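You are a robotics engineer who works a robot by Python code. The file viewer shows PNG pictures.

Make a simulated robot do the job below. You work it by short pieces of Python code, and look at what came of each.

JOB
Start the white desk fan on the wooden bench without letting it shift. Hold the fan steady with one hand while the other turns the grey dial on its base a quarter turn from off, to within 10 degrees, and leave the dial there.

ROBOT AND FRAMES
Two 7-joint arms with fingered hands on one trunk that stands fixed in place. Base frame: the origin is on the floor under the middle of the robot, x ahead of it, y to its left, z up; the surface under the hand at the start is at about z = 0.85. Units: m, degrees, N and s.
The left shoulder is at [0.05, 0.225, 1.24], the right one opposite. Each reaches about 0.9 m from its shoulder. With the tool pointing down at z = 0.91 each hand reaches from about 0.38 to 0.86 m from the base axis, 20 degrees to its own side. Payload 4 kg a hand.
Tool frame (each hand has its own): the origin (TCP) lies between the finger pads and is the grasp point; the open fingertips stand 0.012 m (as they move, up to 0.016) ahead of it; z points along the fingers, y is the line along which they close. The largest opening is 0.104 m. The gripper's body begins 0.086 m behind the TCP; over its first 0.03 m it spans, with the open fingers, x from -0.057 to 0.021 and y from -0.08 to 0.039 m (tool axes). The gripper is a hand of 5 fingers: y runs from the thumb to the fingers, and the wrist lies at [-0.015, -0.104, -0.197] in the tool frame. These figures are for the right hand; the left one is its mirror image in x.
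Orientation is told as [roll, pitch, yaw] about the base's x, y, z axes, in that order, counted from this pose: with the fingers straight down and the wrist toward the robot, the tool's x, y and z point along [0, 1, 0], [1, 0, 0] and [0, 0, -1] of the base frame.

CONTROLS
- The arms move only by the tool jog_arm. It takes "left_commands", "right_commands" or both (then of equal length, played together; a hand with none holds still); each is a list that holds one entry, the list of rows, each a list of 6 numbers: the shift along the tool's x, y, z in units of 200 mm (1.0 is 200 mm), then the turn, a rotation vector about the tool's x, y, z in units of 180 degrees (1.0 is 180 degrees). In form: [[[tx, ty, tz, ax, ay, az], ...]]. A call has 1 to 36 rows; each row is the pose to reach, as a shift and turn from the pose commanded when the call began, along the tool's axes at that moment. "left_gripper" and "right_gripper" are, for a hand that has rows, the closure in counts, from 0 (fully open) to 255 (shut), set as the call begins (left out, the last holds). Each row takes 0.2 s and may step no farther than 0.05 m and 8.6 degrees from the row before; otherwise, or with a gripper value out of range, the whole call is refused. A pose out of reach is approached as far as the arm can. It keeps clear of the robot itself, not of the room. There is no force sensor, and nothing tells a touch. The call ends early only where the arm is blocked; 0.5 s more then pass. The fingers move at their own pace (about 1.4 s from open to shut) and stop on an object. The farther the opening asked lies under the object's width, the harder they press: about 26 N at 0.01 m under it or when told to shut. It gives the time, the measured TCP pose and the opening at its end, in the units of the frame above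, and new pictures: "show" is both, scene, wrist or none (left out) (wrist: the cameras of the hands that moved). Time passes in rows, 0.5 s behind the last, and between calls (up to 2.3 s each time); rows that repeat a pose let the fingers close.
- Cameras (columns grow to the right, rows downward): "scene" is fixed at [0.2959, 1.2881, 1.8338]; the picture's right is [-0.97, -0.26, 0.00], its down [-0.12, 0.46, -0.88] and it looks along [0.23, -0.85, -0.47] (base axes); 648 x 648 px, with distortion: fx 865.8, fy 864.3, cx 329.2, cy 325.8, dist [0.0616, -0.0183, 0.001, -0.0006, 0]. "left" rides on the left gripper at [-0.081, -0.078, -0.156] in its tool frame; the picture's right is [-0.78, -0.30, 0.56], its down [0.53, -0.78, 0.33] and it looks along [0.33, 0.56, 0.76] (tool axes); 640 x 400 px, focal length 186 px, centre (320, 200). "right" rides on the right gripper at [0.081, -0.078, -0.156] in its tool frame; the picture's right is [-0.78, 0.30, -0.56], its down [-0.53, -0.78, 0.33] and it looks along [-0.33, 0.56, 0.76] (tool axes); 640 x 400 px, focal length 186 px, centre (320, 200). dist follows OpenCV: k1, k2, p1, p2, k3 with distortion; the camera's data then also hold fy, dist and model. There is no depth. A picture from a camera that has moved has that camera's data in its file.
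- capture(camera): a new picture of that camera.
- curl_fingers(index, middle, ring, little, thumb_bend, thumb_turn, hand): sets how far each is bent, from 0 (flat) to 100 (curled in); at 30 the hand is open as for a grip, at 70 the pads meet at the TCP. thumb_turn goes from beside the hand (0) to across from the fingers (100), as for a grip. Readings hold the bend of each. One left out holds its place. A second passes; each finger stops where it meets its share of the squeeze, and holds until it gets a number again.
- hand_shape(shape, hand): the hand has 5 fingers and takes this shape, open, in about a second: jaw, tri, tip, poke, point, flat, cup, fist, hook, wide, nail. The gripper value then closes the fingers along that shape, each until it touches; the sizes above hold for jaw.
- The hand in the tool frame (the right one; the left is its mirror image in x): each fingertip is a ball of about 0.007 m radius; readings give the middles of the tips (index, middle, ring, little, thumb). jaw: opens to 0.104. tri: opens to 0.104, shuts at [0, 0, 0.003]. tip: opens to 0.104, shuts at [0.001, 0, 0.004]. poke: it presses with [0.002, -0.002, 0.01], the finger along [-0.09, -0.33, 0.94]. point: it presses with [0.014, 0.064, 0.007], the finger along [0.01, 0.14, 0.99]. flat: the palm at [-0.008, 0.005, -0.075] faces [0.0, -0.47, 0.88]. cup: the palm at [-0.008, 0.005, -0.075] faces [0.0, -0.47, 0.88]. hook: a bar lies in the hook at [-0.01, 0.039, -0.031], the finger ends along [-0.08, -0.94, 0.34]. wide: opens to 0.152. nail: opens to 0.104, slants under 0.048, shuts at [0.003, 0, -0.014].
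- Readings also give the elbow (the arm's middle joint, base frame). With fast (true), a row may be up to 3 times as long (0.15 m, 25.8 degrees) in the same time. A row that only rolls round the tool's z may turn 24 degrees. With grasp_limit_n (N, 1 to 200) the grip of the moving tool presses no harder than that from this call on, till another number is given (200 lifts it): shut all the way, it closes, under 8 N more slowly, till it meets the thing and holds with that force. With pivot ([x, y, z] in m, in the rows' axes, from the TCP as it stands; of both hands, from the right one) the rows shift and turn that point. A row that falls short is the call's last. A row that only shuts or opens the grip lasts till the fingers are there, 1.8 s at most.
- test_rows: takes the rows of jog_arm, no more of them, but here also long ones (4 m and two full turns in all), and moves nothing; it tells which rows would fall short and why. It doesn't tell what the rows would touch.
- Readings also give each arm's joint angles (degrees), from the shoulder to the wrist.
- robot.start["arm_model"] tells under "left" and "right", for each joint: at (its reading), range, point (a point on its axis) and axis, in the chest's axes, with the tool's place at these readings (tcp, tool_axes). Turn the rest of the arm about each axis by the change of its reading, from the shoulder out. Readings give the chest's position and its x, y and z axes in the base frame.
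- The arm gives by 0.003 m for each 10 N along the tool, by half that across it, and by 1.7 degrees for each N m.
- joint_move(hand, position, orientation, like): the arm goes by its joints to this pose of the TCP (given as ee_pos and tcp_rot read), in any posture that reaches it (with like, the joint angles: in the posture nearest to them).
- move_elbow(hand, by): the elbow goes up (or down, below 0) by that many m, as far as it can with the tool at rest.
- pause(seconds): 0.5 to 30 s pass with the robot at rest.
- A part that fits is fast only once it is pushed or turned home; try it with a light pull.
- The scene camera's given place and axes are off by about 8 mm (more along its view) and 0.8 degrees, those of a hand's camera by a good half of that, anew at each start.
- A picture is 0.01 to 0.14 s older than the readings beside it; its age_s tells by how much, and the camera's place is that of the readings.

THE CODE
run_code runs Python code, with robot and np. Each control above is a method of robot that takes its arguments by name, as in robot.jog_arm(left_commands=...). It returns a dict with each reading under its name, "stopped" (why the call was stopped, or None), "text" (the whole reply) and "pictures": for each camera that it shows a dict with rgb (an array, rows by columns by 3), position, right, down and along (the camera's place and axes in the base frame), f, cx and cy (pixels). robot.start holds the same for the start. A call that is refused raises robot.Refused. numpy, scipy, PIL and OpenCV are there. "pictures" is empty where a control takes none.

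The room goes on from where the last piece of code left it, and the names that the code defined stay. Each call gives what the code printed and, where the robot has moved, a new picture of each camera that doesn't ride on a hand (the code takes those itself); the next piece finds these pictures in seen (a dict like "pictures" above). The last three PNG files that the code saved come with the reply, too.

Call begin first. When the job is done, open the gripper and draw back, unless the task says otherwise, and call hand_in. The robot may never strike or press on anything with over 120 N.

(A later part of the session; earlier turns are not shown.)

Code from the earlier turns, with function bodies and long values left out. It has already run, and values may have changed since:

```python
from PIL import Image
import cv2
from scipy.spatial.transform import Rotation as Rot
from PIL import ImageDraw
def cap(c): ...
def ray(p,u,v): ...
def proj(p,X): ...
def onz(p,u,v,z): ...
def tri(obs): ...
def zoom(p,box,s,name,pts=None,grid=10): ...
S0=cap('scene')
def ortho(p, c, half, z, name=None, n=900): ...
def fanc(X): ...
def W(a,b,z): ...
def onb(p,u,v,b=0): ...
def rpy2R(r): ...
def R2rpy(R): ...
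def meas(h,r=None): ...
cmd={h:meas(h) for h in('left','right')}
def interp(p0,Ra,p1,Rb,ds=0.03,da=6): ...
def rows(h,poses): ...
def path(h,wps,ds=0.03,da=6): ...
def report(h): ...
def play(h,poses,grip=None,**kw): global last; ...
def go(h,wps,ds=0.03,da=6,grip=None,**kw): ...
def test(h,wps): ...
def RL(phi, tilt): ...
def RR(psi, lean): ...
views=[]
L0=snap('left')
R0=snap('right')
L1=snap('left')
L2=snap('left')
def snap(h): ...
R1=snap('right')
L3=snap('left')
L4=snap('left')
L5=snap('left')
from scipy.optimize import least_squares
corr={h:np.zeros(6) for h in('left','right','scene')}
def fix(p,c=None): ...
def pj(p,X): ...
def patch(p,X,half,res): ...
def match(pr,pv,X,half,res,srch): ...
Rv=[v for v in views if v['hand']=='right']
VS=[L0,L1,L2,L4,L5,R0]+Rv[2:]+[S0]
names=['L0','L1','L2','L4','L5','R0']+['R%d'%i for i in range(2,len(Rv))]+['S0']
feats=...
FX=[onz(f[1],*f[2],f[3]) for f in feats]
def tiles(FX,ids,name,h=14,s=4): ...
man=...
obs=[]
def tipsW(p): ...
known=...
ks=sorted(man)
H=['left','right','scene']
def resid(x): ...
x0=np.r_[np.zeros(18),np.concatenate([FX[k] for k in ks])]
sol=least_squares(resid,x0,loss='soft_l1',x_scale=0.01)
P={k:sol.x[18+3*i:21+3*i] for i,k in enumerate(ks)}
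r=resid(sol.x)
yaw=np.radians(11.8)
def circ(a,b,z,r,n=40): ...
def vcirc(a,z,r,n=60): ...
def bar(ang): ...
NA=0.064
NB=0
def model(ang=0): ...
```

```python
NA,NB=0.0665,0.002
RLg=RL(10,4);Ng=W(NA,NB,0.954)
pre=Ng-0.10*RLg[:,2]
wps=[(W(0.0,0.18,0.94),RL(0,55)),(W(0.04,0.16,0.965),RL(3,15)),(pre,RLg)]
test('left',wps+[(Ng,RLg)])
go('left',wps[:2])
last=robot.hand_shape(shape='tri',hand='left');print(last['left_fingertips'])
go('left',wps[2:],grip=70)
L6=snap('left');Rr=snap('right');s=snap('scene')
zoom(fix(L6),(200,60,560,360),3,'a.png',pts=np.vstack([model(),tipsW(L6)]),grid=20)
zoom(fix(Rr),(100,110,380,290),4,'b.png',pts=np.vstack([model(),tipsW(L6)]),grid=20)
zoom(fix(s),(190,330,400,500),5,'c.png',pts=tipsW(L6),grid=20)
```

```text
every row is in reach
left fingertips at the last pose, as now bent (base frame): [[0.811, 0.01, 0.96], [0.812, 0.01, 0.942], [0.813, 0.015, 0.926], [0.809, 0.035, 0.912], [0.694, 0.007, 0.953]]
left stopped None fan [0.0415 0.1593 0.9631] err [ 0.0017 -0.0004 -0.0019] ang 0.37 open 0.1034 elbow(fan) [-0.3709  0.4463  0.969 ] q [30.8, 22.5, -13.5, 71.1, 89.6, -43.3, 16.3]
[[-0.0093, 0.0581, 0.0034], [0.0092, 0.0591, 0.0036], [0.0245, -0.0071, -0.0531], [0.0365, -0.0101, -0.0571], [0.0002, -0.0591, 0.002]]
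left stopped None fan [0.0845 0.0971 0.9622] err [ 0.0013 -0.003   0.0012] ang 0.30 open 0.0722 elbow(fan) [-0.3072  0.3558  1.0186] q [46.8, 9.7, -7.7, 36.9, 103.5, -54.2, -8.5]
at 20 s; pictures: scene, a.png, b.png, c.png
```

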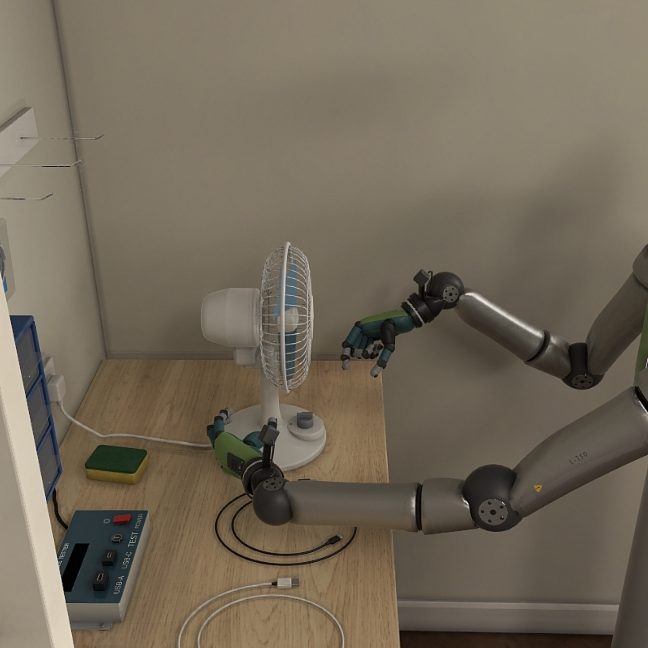

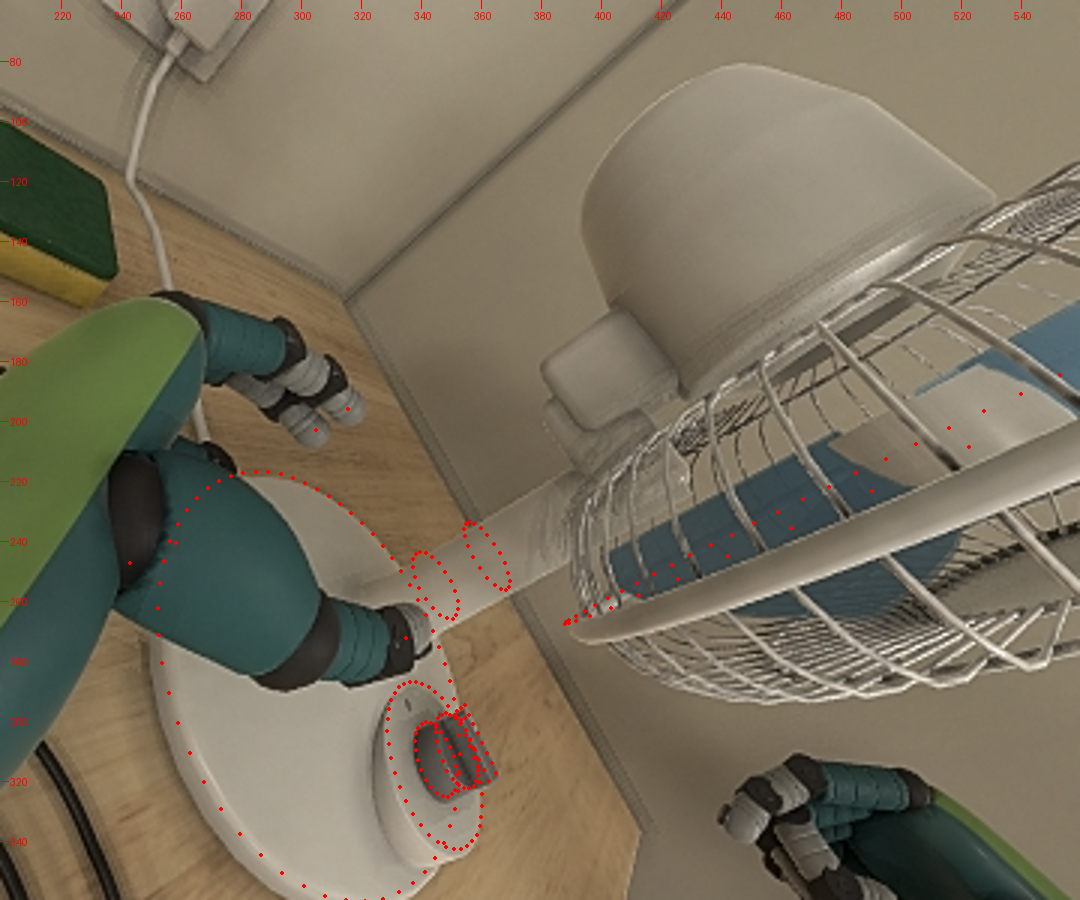

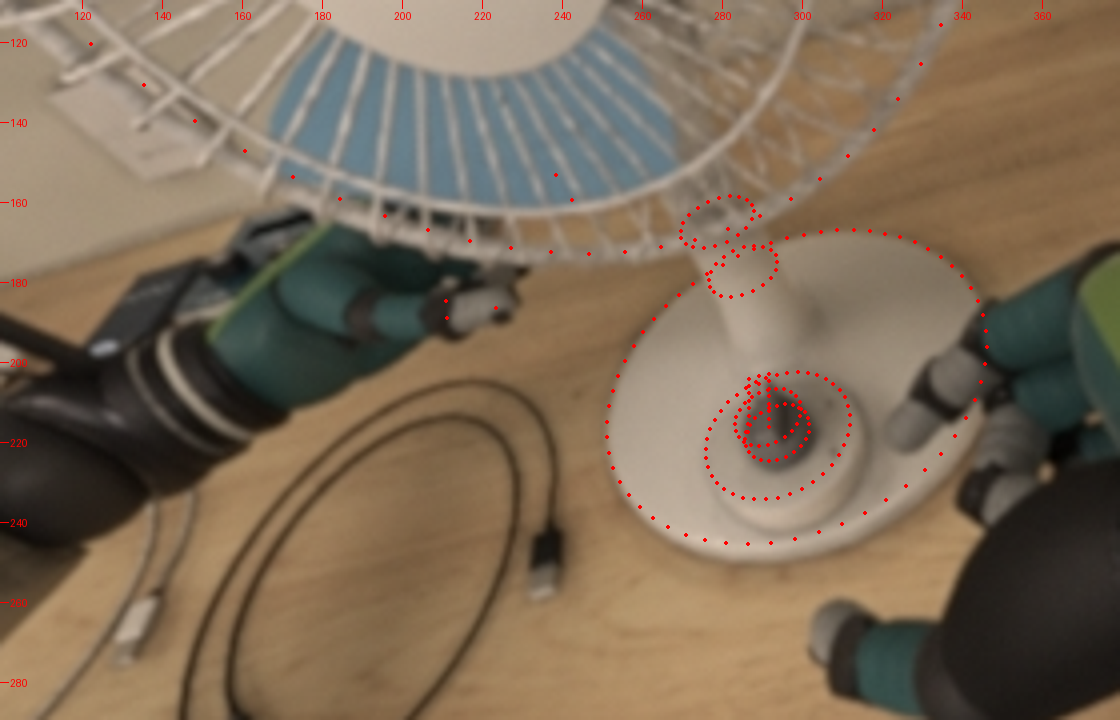

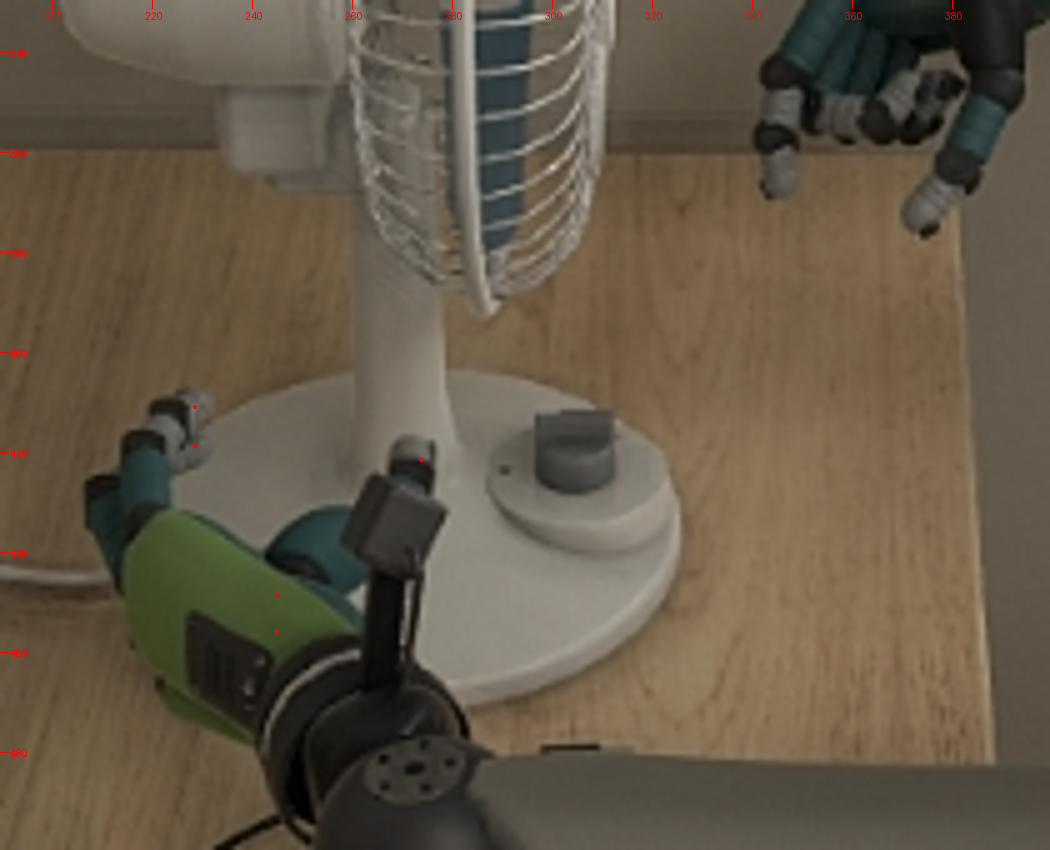

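```python
Ng=W(NA,NB,0.950)
go('left',[(Ng-0.04*RLg[:,2],RLg)],ds=0.012)
L7=snap('left')
go('left',[(Ng,RLg)],ds=0.008)
L8=snap('left');Rr=snap('right');s=snap('scene')
zoom(fix(L8),(230,130,460,390),4,'a.png',pts=np.vstack([model(),tipsW(L8)]),grid=20)
zoom(fix(Rr),(180,120,360,260),6,'b.png',pts=np.vstack([tipsW(L8)]),grid=20)
zoom(fix(s),(200,340,350,480),7,'c.png',pts=tipsW(L8),grid=20)
print(fanc(tipsW(L8)))
```

```text
left stopped None fan [0.075  0.0421 0.9521] err [ 0.0014  0.0011 -0.0007] ang 0.22 open 0.0765 elbow(fan) [-0.3145  0.3259  1.0111] q [46.3, 4.5, -8.3, 36.6, 101.5, -49.6, -9.7]
left stopped None fan [0.066 0.001 0.952] err [-0.0003 -0.0011  0.002 ] ang 0.22 open 0.0765 elbow(fan) [-0.3149  0.3016  1.0147] q [46.7, 0.8, -8.6, 35.6, 100.3, -46.7, -10.7]
[[ 0.1097 -0.0113  0.9611]
 [ 0.109  -0.01    0.9423]
 [ 0.0686  0.0573  0.9309]
 [ 0.0691  0.0656  0.9194]
 [ 0.0191  0.0063  0.9513]]
at 23 s; pictures: scene, a.png, b.png, c.png
```

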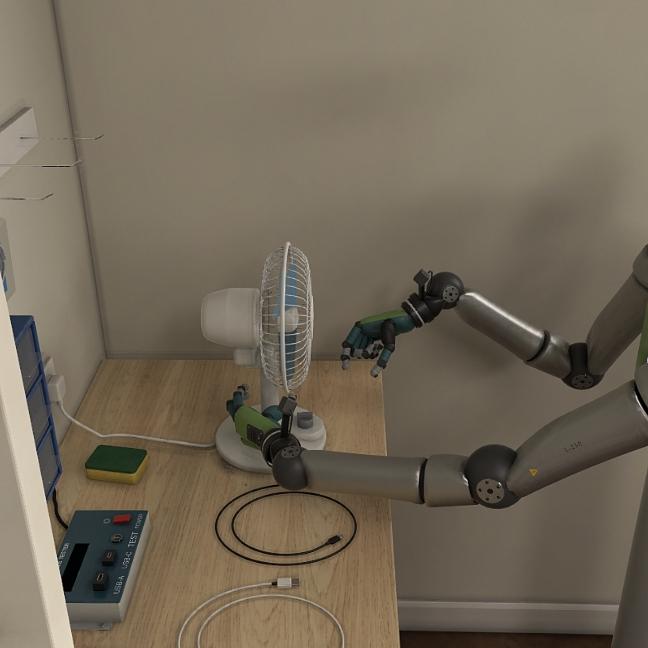

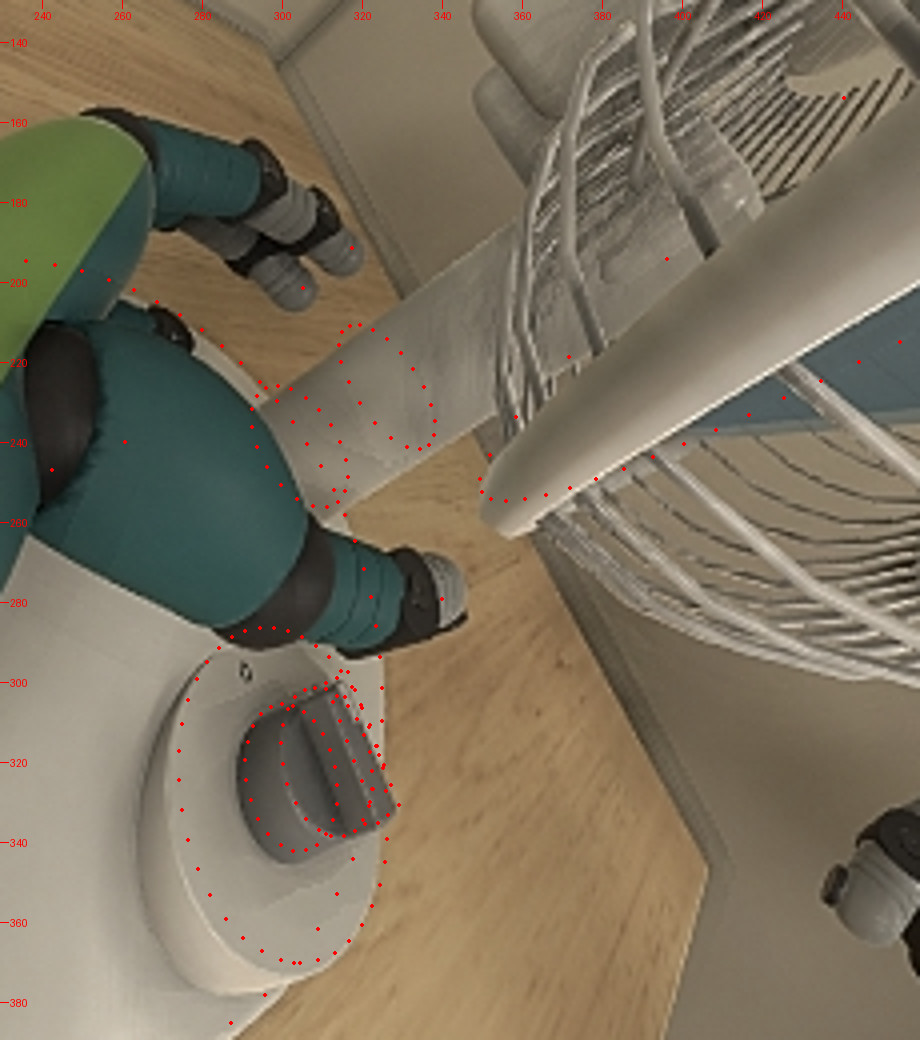

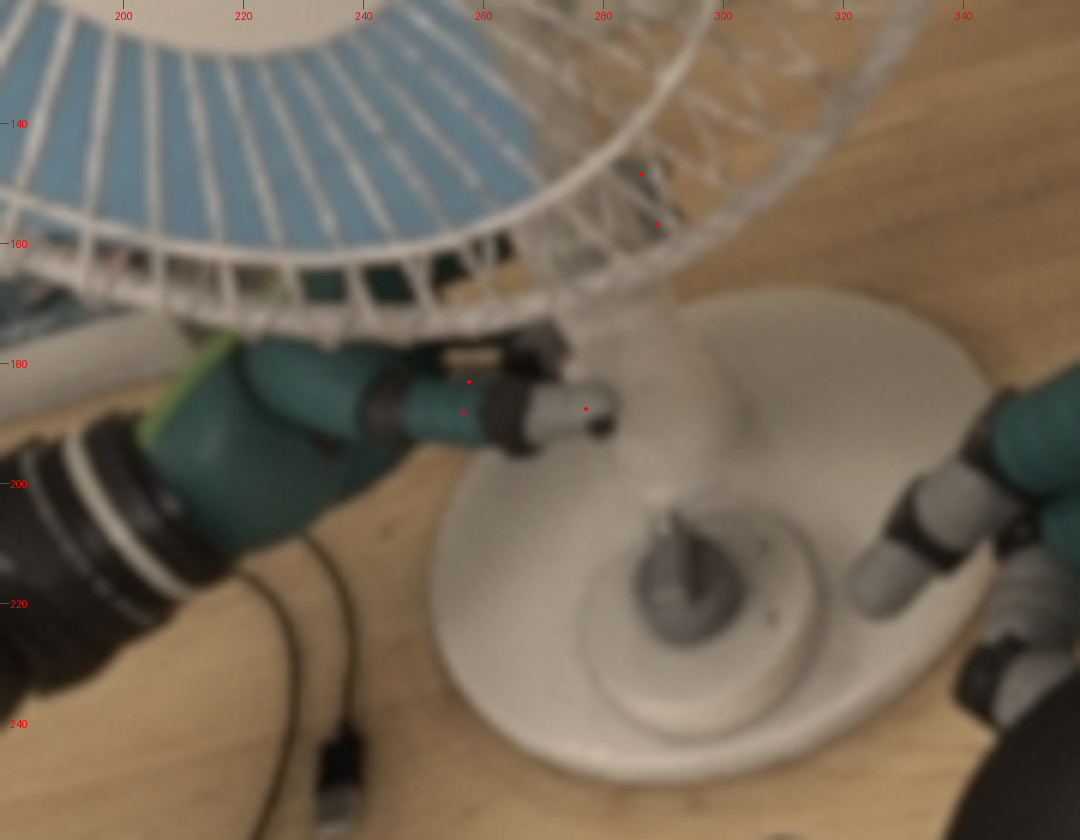

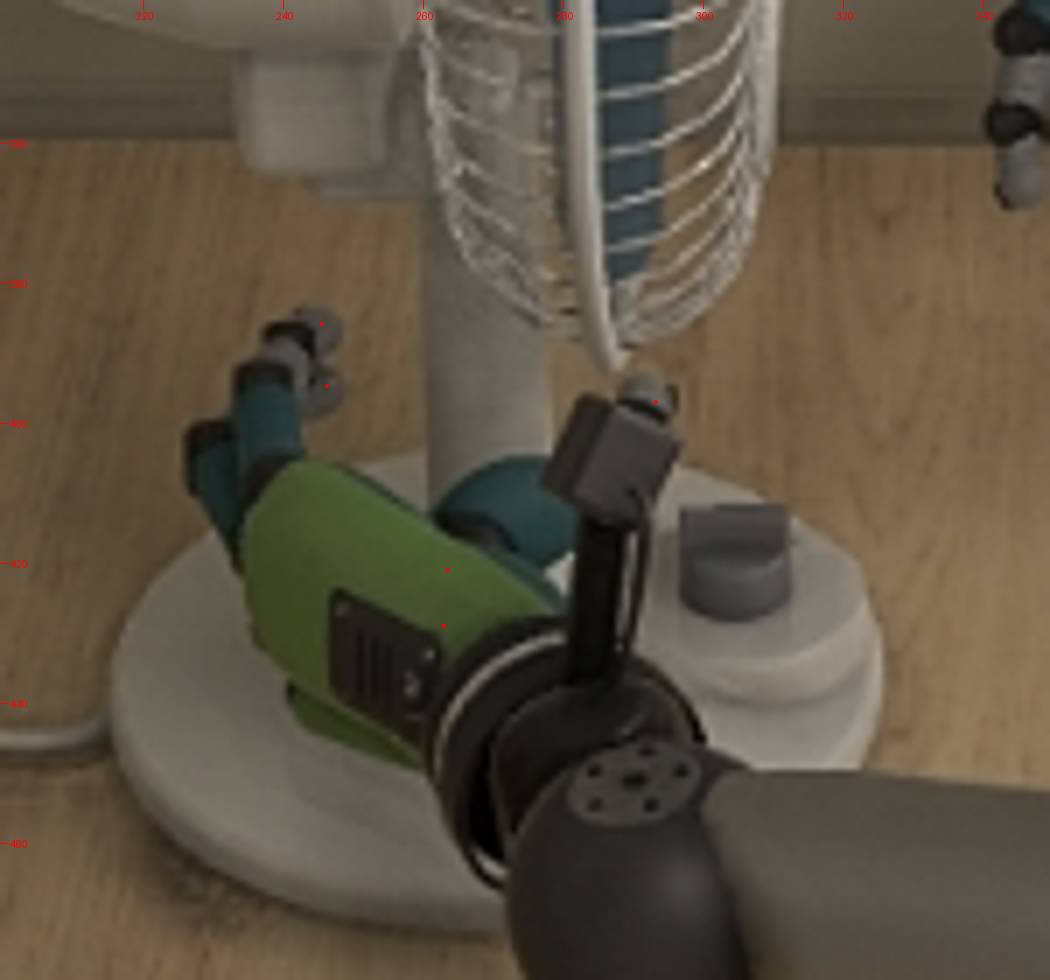

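```python
play('left',[cmd['left']]*2,grip=150,grasp_limit_n=6)
L9=snap('left');s=snap('scene')
zoom(fix(L9),(260,170,400,310),7,'a.png',pts=np.vstack([circ(NA,NB,0.95,0.0165),tipsW(L9)]),grid=20)
zoom(fix(s),(230,360,330,440),9,'c.png',grid=20)
print(fanc(tipsW(L9)))
```

```text
left stopped None fan [0.0661 0.0013 0.9517] err [-0.0003 -0.0008  0.0017] ang 0.22 open 0.0419 elbow(fan) [-0.3149  0.3016  1.0147] q [46.7, 0.9, -8.6, 35.6, 100.3, -46.6, -10.6]
[[ 0.0924 -0.0083  0.9605]
 [ 0.0927 -0.0077  0.9425]
 [ 0.0686  0.0576  0.9306]
 [ 0.0695  0.066   0.9196]
 [ 0.0352  0.0039  0.9514]]
at 24 s; pictures: scene, a.png, c.png
```

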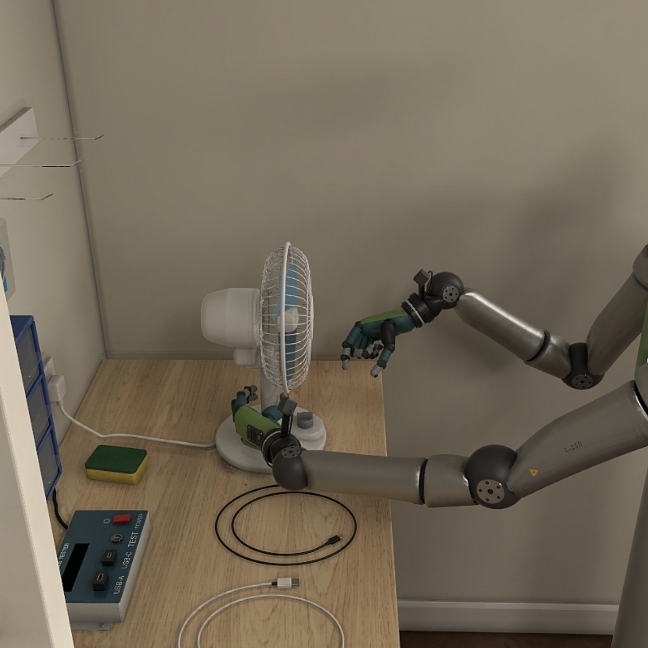

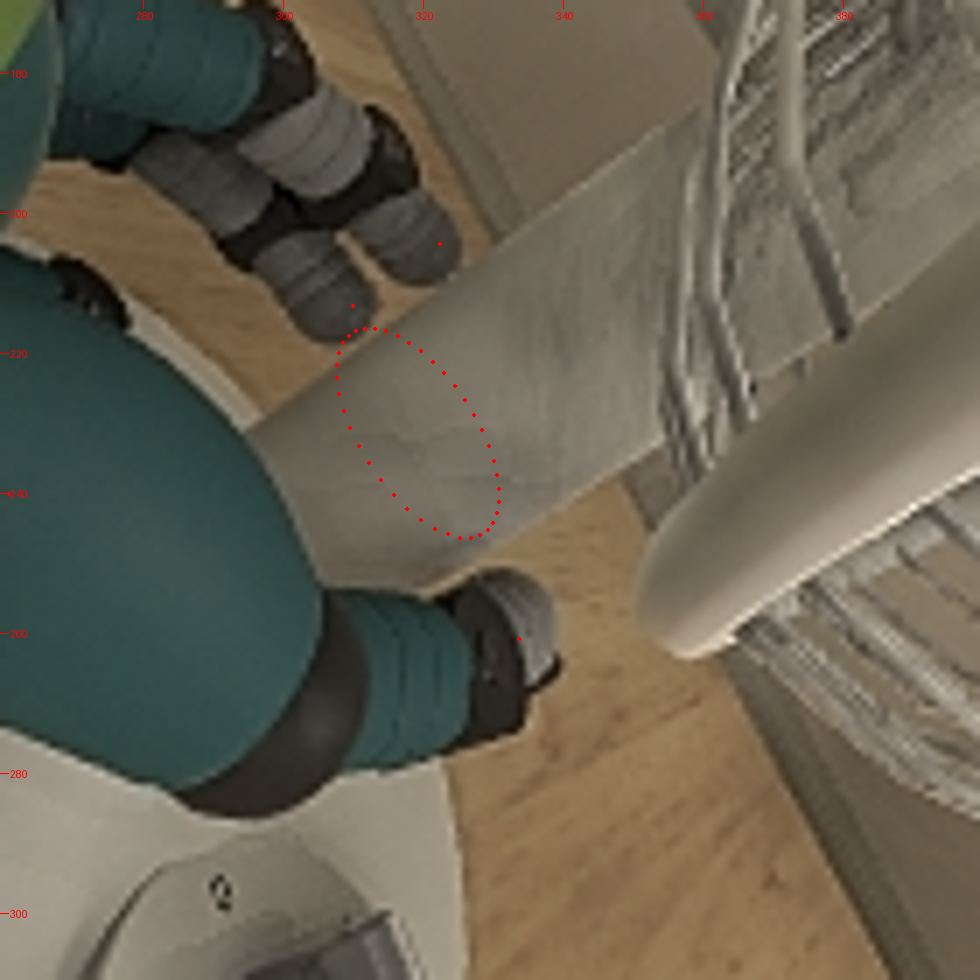

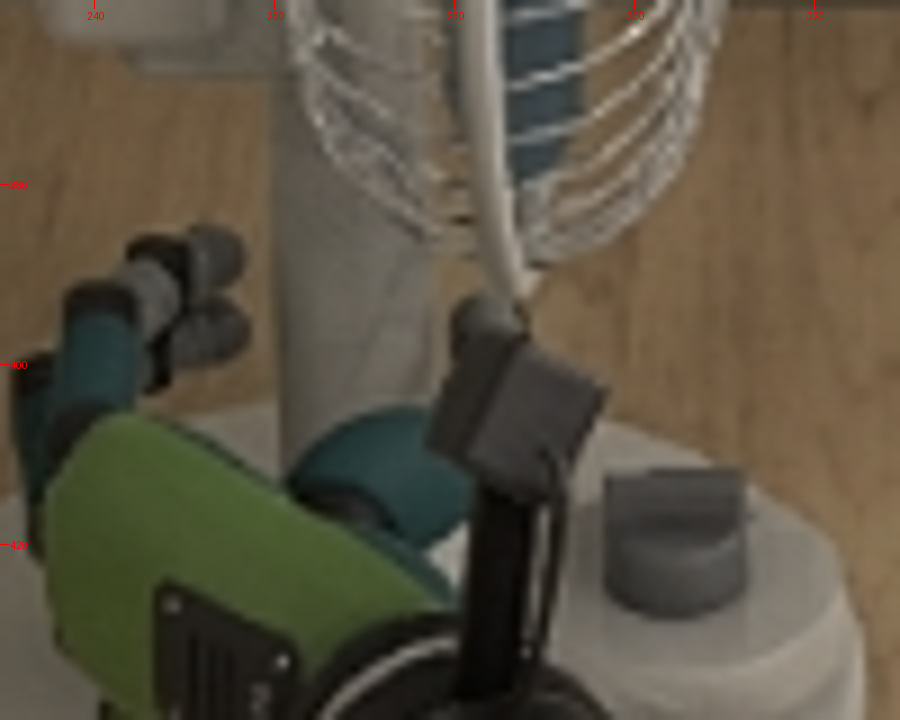

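```python
def shift(s,ref=None):
    ref=ref or S0
    out={}
    for n,(x0,y0,x1,y1) in dict(motor=(196,282,250,312),top=(262,236,312,275),baseL=(208,420,228,455)).items():
        g=lambda p:cv2.cvtColor(p['rgb'],cv2.COLOR_RGB2GRAY).astype(np.float32)
        T=g(ref)[y0:y1,x0:x1];I=g(s)[y0-6:y1+6,x0-6:x1+6]
        m=cv2.matchTemplate(I,T,cv2.TM_CCOEFF_NORMED);_,mx,_,(i,j)=cv2.minMaxLoc(m)
        try:
            dx=(m[j,i-1]-m[j,i+1])/(2*(m[j,i-1]-2*mx+m[j,i+1]));dy=(m[j-1,i]-m[j+1,i])/(2*(m[j-1,i]-2*mx+m[j+1,i]))
        except: dx=dy=0
        out[n]=(round(float(i+dx-6),2),round(float(j+dy-6),2),round(mx,2))
    print('fan shift px (1px~1.8mm)',out)
shift(s)
play('left',[cmd['left']]*3,grip=255,grasp_limit_n=6)
shift(snap('scene'))
play('left',[cmd['left']]*3,grip=255,grasp_limit_n=18)
L10=snap('left');s=snap('scene');shift(s)
zoom(fix(L10),(260,170,400,360),5,'a.png',grid=20)
zoom(fix(s),(230,360,330,440),9,'c.png',grid=20)
print(fanc(tipsW(L10)))
```

```text
fan shift px (1px~1.8mm) {'motor': (0.03, -0.0, 0.99), 'top': (0.03, -0.02, 0.97), 'baseL': (-0.26, -0.09, 0.96)}
left stopped None fan [0.0664 0.0011 0.9517] err [ 0.0001 -0.0009  0.0017] ang 0.10 open 0.0265 elbow(fan) [-0.3115  0.302   1.016 ] q [46.8, 0.9, -8.6, 35.5, 100.3, -46.7, -10.7]
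fan shift px (1px~1.8mm) {'motor': (0.03, -0.0, 0.99), 'top': (0.03, -0.02, 0.97), 'baseL': (-0.26, -0.09, 0.96)}
left stopped None fan [0.0661 0.0008 0.9517] err [-0.0002 -0.0013  0.0017] ang 0.10 open 0.0243 elbow(fan) [-0.3176  0.3023  1.0136] q [46.8, 0.8, -8.7, 35.5, 100.3, -46.7, -10.6]
fan shift px (1px~1.8mm) {'motor': (0.03, -0.01, 0.99), 'top': (0.03, -0.02, 0.97), 'baseL': (-0.25, -0.09, 0.96)}
[[ 0.0827 -0.0069  0.9604]
 [ 0.0837 -0.0057  0.9432]
 [ 0.0729  0.0671  0.9319]
 [ 0.0731  0.0739  0.9202]
 [ 0.0417  0.0023  0.9513]]
at 27 s; pictures: scene, a.png, c.png
```

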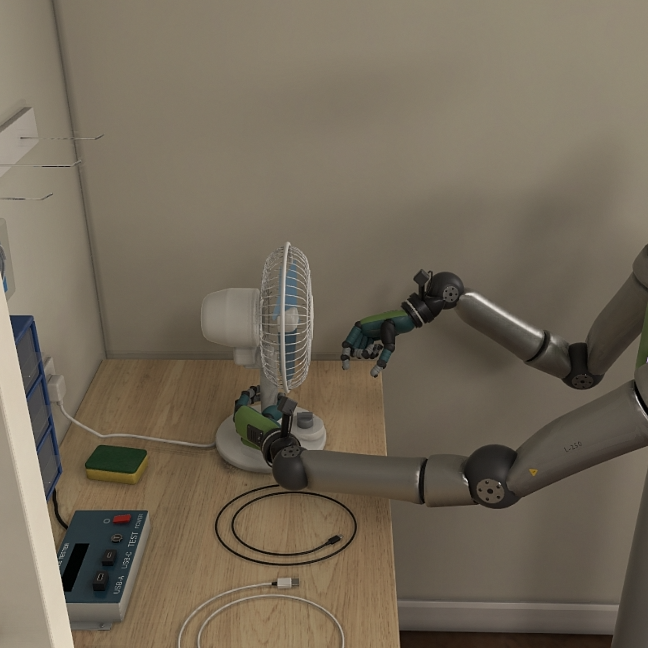

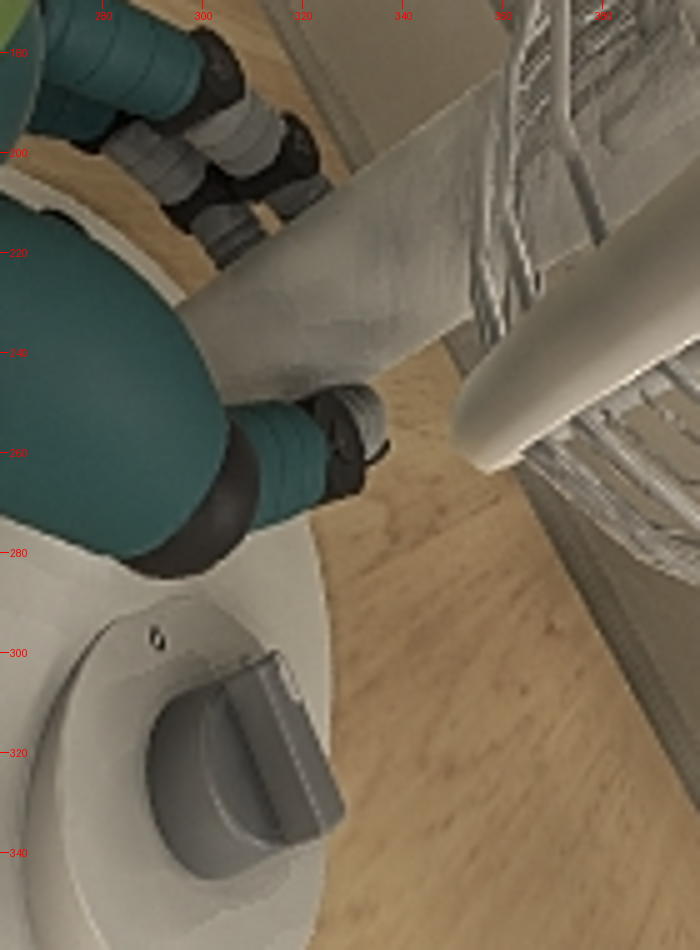

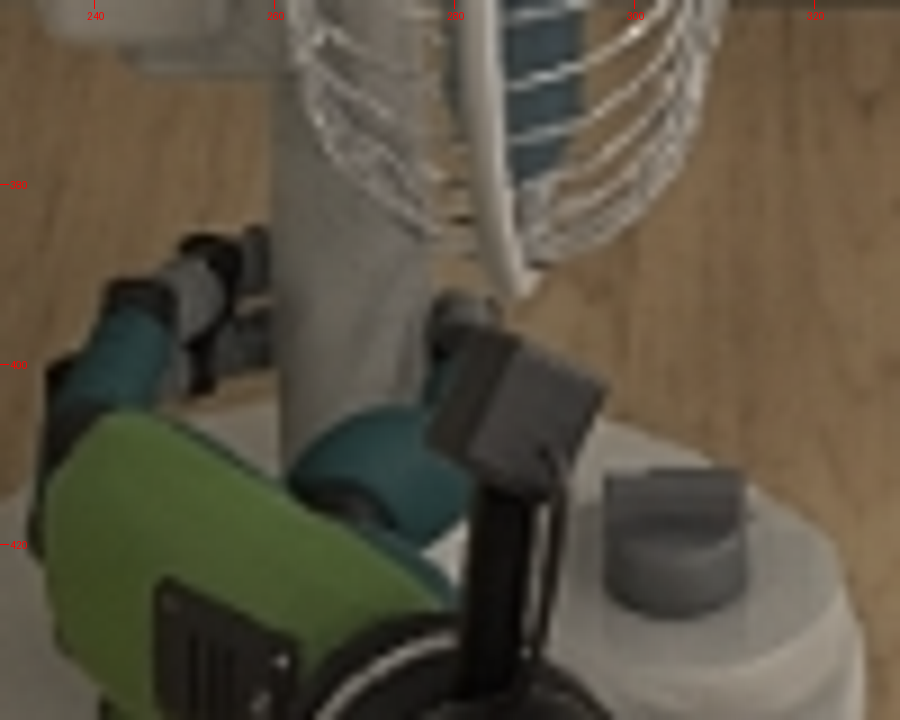

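```python
OFF=np.array([0,-0.001,0.0037]);LEAN=50
def RP(a,b,z,psi,lean=LEAN):
    R=RR(psi,lean);return (W(a,b,z)-R@OFF,R)
wps=[RP(-0.09,-0.055,0.93,80),RP(0,-0.05,0.917,95)]
test('right',wps+[RP(0,0,0.902,p) for p in(95,70,45,20,-5)])
go('right',wps[:1],ds=0.015,da=4)
R7=snap('right')
go('right',wps[1:],ds=0.015,da=4)
R8=snap('right');L11=snap('left');s=snap('scene');shift(s)
print(fanc(tipsW(R8)))
zoom(fix(L11),(250,220,470,400),5,'a.png',pts=np.vstack([tipsW(R8)]),grid=20)
zoom(fix(R8),(220,150,400,310),6,'b.png',pts=np.vstack([model(),tipsW(R8)]),grid=20)
zoom(fix(s),(250,300,420,460),6,'c.png',pts=tipsW(R8),grid=20)
```

```text
every row is in reach
right fingertips at the last pose, as now bent (base frame): [[0.691, -0.033, 0.902], [0.642, -0.006, 0.928], [0.626, -0.005, 0.921], [0.613, -0.006, 0.916], [0.683, 0.025, 0.903]]
right stopped None fan [-0.0896 -0.0578  0.9327] err [-0.0001  0.0001  0.0003] ang 0.58 open 0.0432 elbow(fan) [-0.5283 -0.2004  0.938 ] q [24.4, 14.6, -12.1, 91.9, 52.8, -63.0, 27.6]
right stopped None fan [ 0.0004 -0.0518  0.9188] err [-0.001   0.0008 -0.0006] ang 0.42 open 0.0432 elbow(fan) [-0.4187 -0.1902  1.0206] q [47.3, 9.6, -18.1, 51.3, 71.4, -63.6, -1.5]
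fan shift px (1px~1.8mm) {'motor': (0.01, 0.01, 0.99), 'top': (0.03, -0.02, 0.97), 'baseL': (-0.25, -0.08, 0.96)}
[[ 0.0278 -0.0461  0.9159]
 [ 0.0001 -0.0938  0.9423]
 [-0.0014 -0.1106  0.9343]
 [-0.0011 -0.1225  0.929 ]
 [-0.0295 -0.0521  0.9171]]
at 30 s; pictures: scene, a.png, b.png, c.png
```

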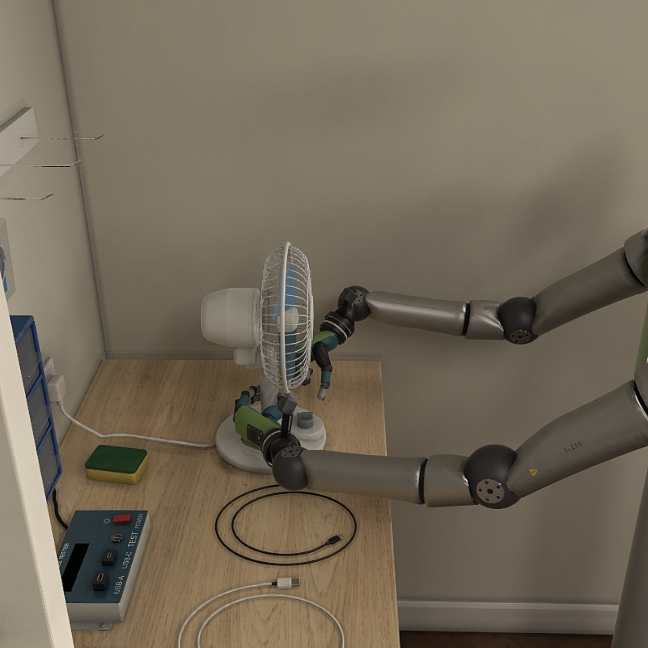

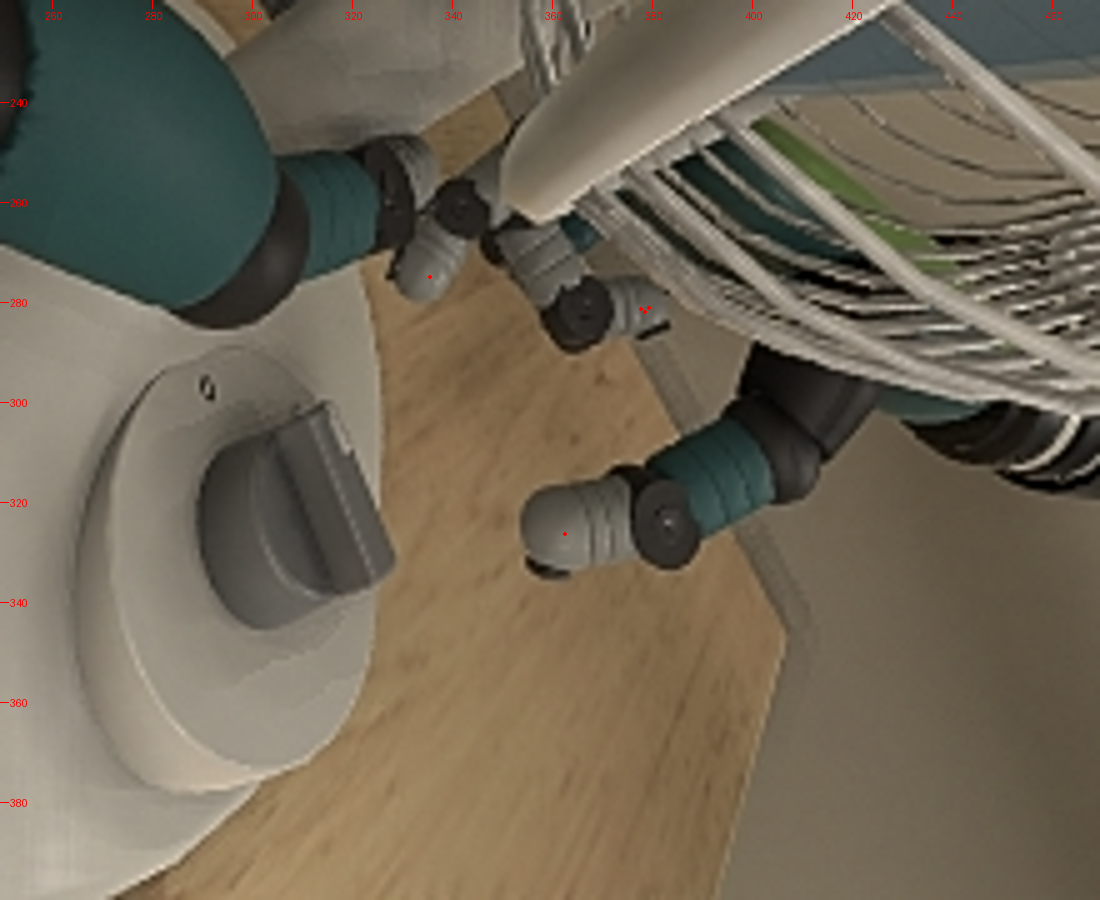

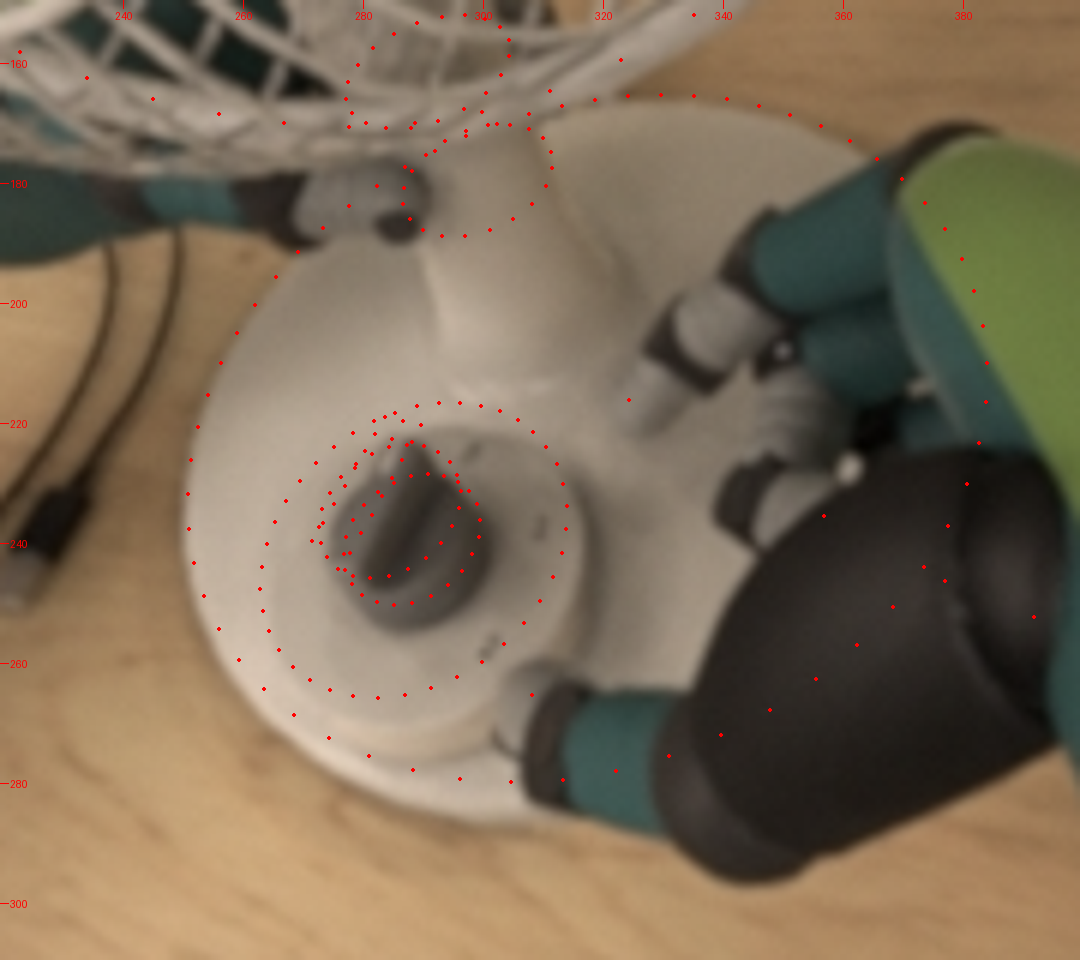

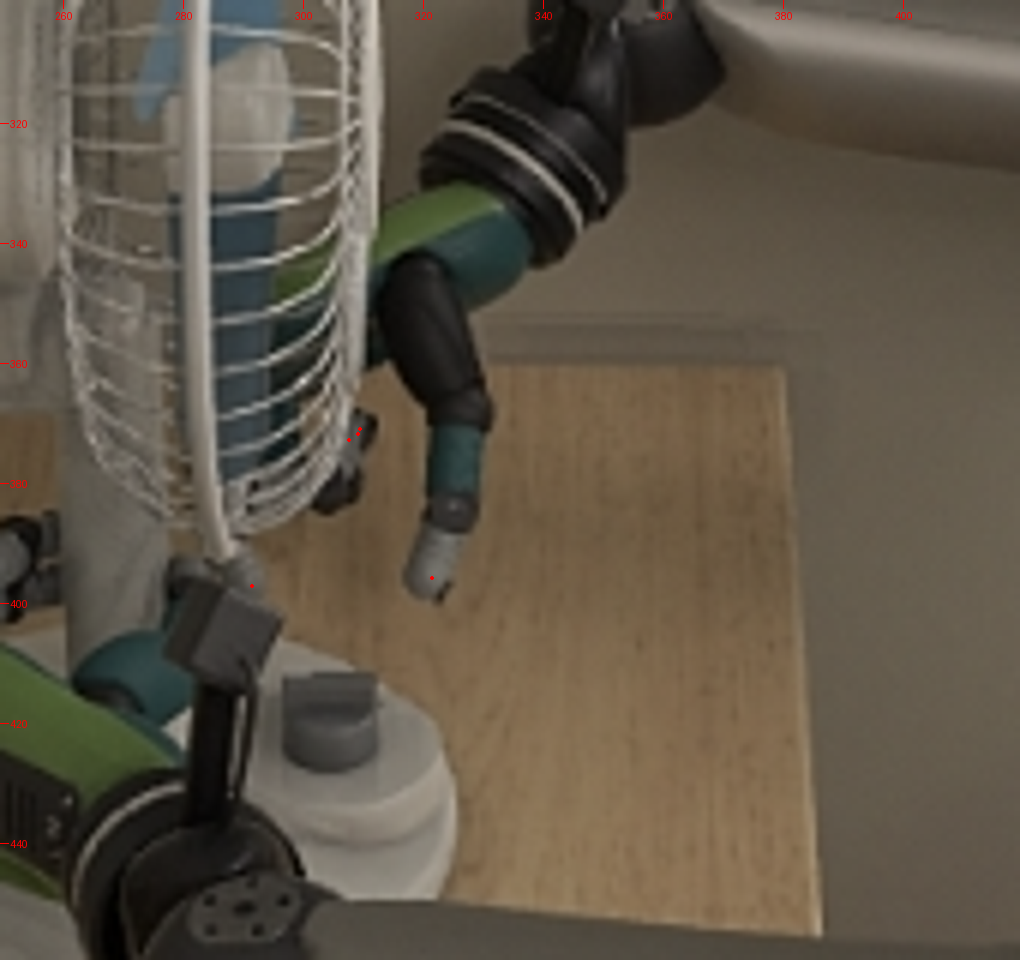

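```python
obs+= [(R8,4,np.array([298,224.5]),2),(R8,3,np.array([301,257.5]),2),(R8,5,np.array([284.7,225.3]),1.5),(L11,4,np.array([291,297]),2),(L11,5,np.array([317.8,306.5]),1.5),(L6,4,np.array([335.3,294.5]),1)]
known2=[(R8,R8,0,(325.5,217.3),1.5),(R8,R8,4,(308.7,265.7),1.5),(L11,R8,0,(334,274.2),1.5),(L11,R8,4,(360.7,324.8),1.5),(s,R8,4,(321,395.5),1),
        (L3,Rv[-1],0,(454.5,278),0.6),(L3,Rv[-1],4,(474.5,320.5),0.6),(Rv[-1],L3,4,(130,248),0.5),(L8,L8,0,(315.2,192.7),1),(L8,L8,1,(302.7,201.2),1)]
allv=[]
for o in obs:
    if not any(o[0] is v for v in allv): allv.append(o[0])
for o in known2:
    for w_ in o[:2]:
        if not any(w_ is v for v in allv): allv.append(w_)
allv=[v for v in allv if v['hand']!='scene']
vid={id(v):i for i,v in enumerate(allv)}
n0=18+3*len(ks)
def vfix(p,c,x):
    q=fix(p,c[p['hand']])
    if id(p) in vid:
        e=x[n0+6*vid[id(p)]:][:6];Rm=Rot.from_rotvec(e[3:]).as_matrix()
        t=p.get('tcp',q['position']+0.19*q['along'])
        q['position']=t+Rm@(q['position']-t)+e[:3]
        for k in('right','down','along'):q[k]=Rm@q[k]
    return q
def resid2(x):
    c={h:x[6*i:6*i+6] for i,h in enumerate(H)}
    P={k:x[18+3*i:21+3*i] for i,k in enumerate(ks)}
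    cache={}
    def V(p):
        if id(p) not in cache: cache[id(p)]=vfix(p,c,x)
        return cache[id(p)]
    r=[]
    for p,k,uv,w in obs: r+=list(w*(pj(V(p),P[k])[0]-uv))
    for p,q,i,uv,w in known2:
        X=tipsW(q)[i]+x[n0+6*vid[id(q)]:][:3]
        r+=list(0.6*w*(pj(V(p),X)[0]-uv))
    for h in H:
        s_=1 if h=='scene' else 0.55
        r+=list(0.5*c[h][:3]/(0.008*s_))+list(0.5*c[h][3:]/(np.radians(0.8)*s_))
    e=x[n0:].reshape(-1,6);r+=list((0.5*e/np.r_[[0.001]*3,[np.radians(0.18)]*3]).ravel())
    return np.array(r)
x1=np.r_[sol.x,np.zeros(6*len(allv))]
sol2=least_squares(resid2,x1,x_scale=0.01,max_nfev=15)
for i,h in enumerate(H):
    corr[h]=sol2.x[6*i:6*i+6];print(h,corr[h][:3],np.degrees(corr[h][3:]))
P={k:sol2.x[18+3*i:21+3*i] for i,k in enumerate(ks)}
for k in ks: print(feats[k][0],P[k],fanc(P[k]))
r=resid2(sol2.x);print('rms',np.sqrt(np.mean(r[:2*len(obs)]**2)),r[2*len(obs):2*len(obs)+20])
for v in (R8,L11,L5): print(sol2.x[n0+6*vid[id(v)]:][:3])
L5f=vfix(L5,corr,sol2.x);L11f=vfix(L11,corr,sol2.x);R8f=vfix(R8,corr,sol2.x)
ortho(L5f,(0.686,-0.005),0.045,(P[4][2]+P[3][2])/2,'a.png');ortho(L5f,(0.686,-0.005),0.045,P[5][2],'b.png');ortho(R8f,(0.686,-0.005),0.045,(P[4][2]+P[3][2])/2,'c.png')
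```

```text
left [0.0036 0.0031 0.0063] [-0.5036 -0.2577  0.5024]
right [-0.0018 -0.0028 -0.0005] [ 0.4807  0.2548 -0.0087]
scene [-0.0003 -0.0028  0.0021] [-0.5782  0.0588 -0.2702]
usbA [0.6407 0.1191 0.855 ] [-0.0207  0.1298  0.855 ]
knot [0.7511 0.1504 0.8497] [0.0937 0.1379 0.8497]
two [ 0.6792 -0.0291  0.8891] [-0.0133 -0.0232  0.8891]
zero [0.713  0.0023 0.8881] [0.0262 0.0007 0.8881]
ptr [ 0.6961 -0.003   0.9143] [ 0.0086 -0.001   0.9143]
corner [ 0.609  -0.3318  0.8484] [-0.1439 -0.3051  0.8484]
red [0.8875 0.3306 0.8961] [0.2641 0.2864 0.8961]
rms 0.5276056454317045 [-0.3193 -0.6739  0.2519  0.45   -0.4374 -0.37   -0.0461  0.565  -0.3389
  0.0713 -0.3308  0.5917  0.1505  0.1392 -0.258   0.2482  0.4097 -0.5168
  0.5691  0.3088]
[0.0017 0.0017 0.0014]
[ 0.0003 -0.0003  0.0001]
[-0.0003 -0.0003  0.0005]
at 30 s; pictures: a.png, b.png, c.png
```

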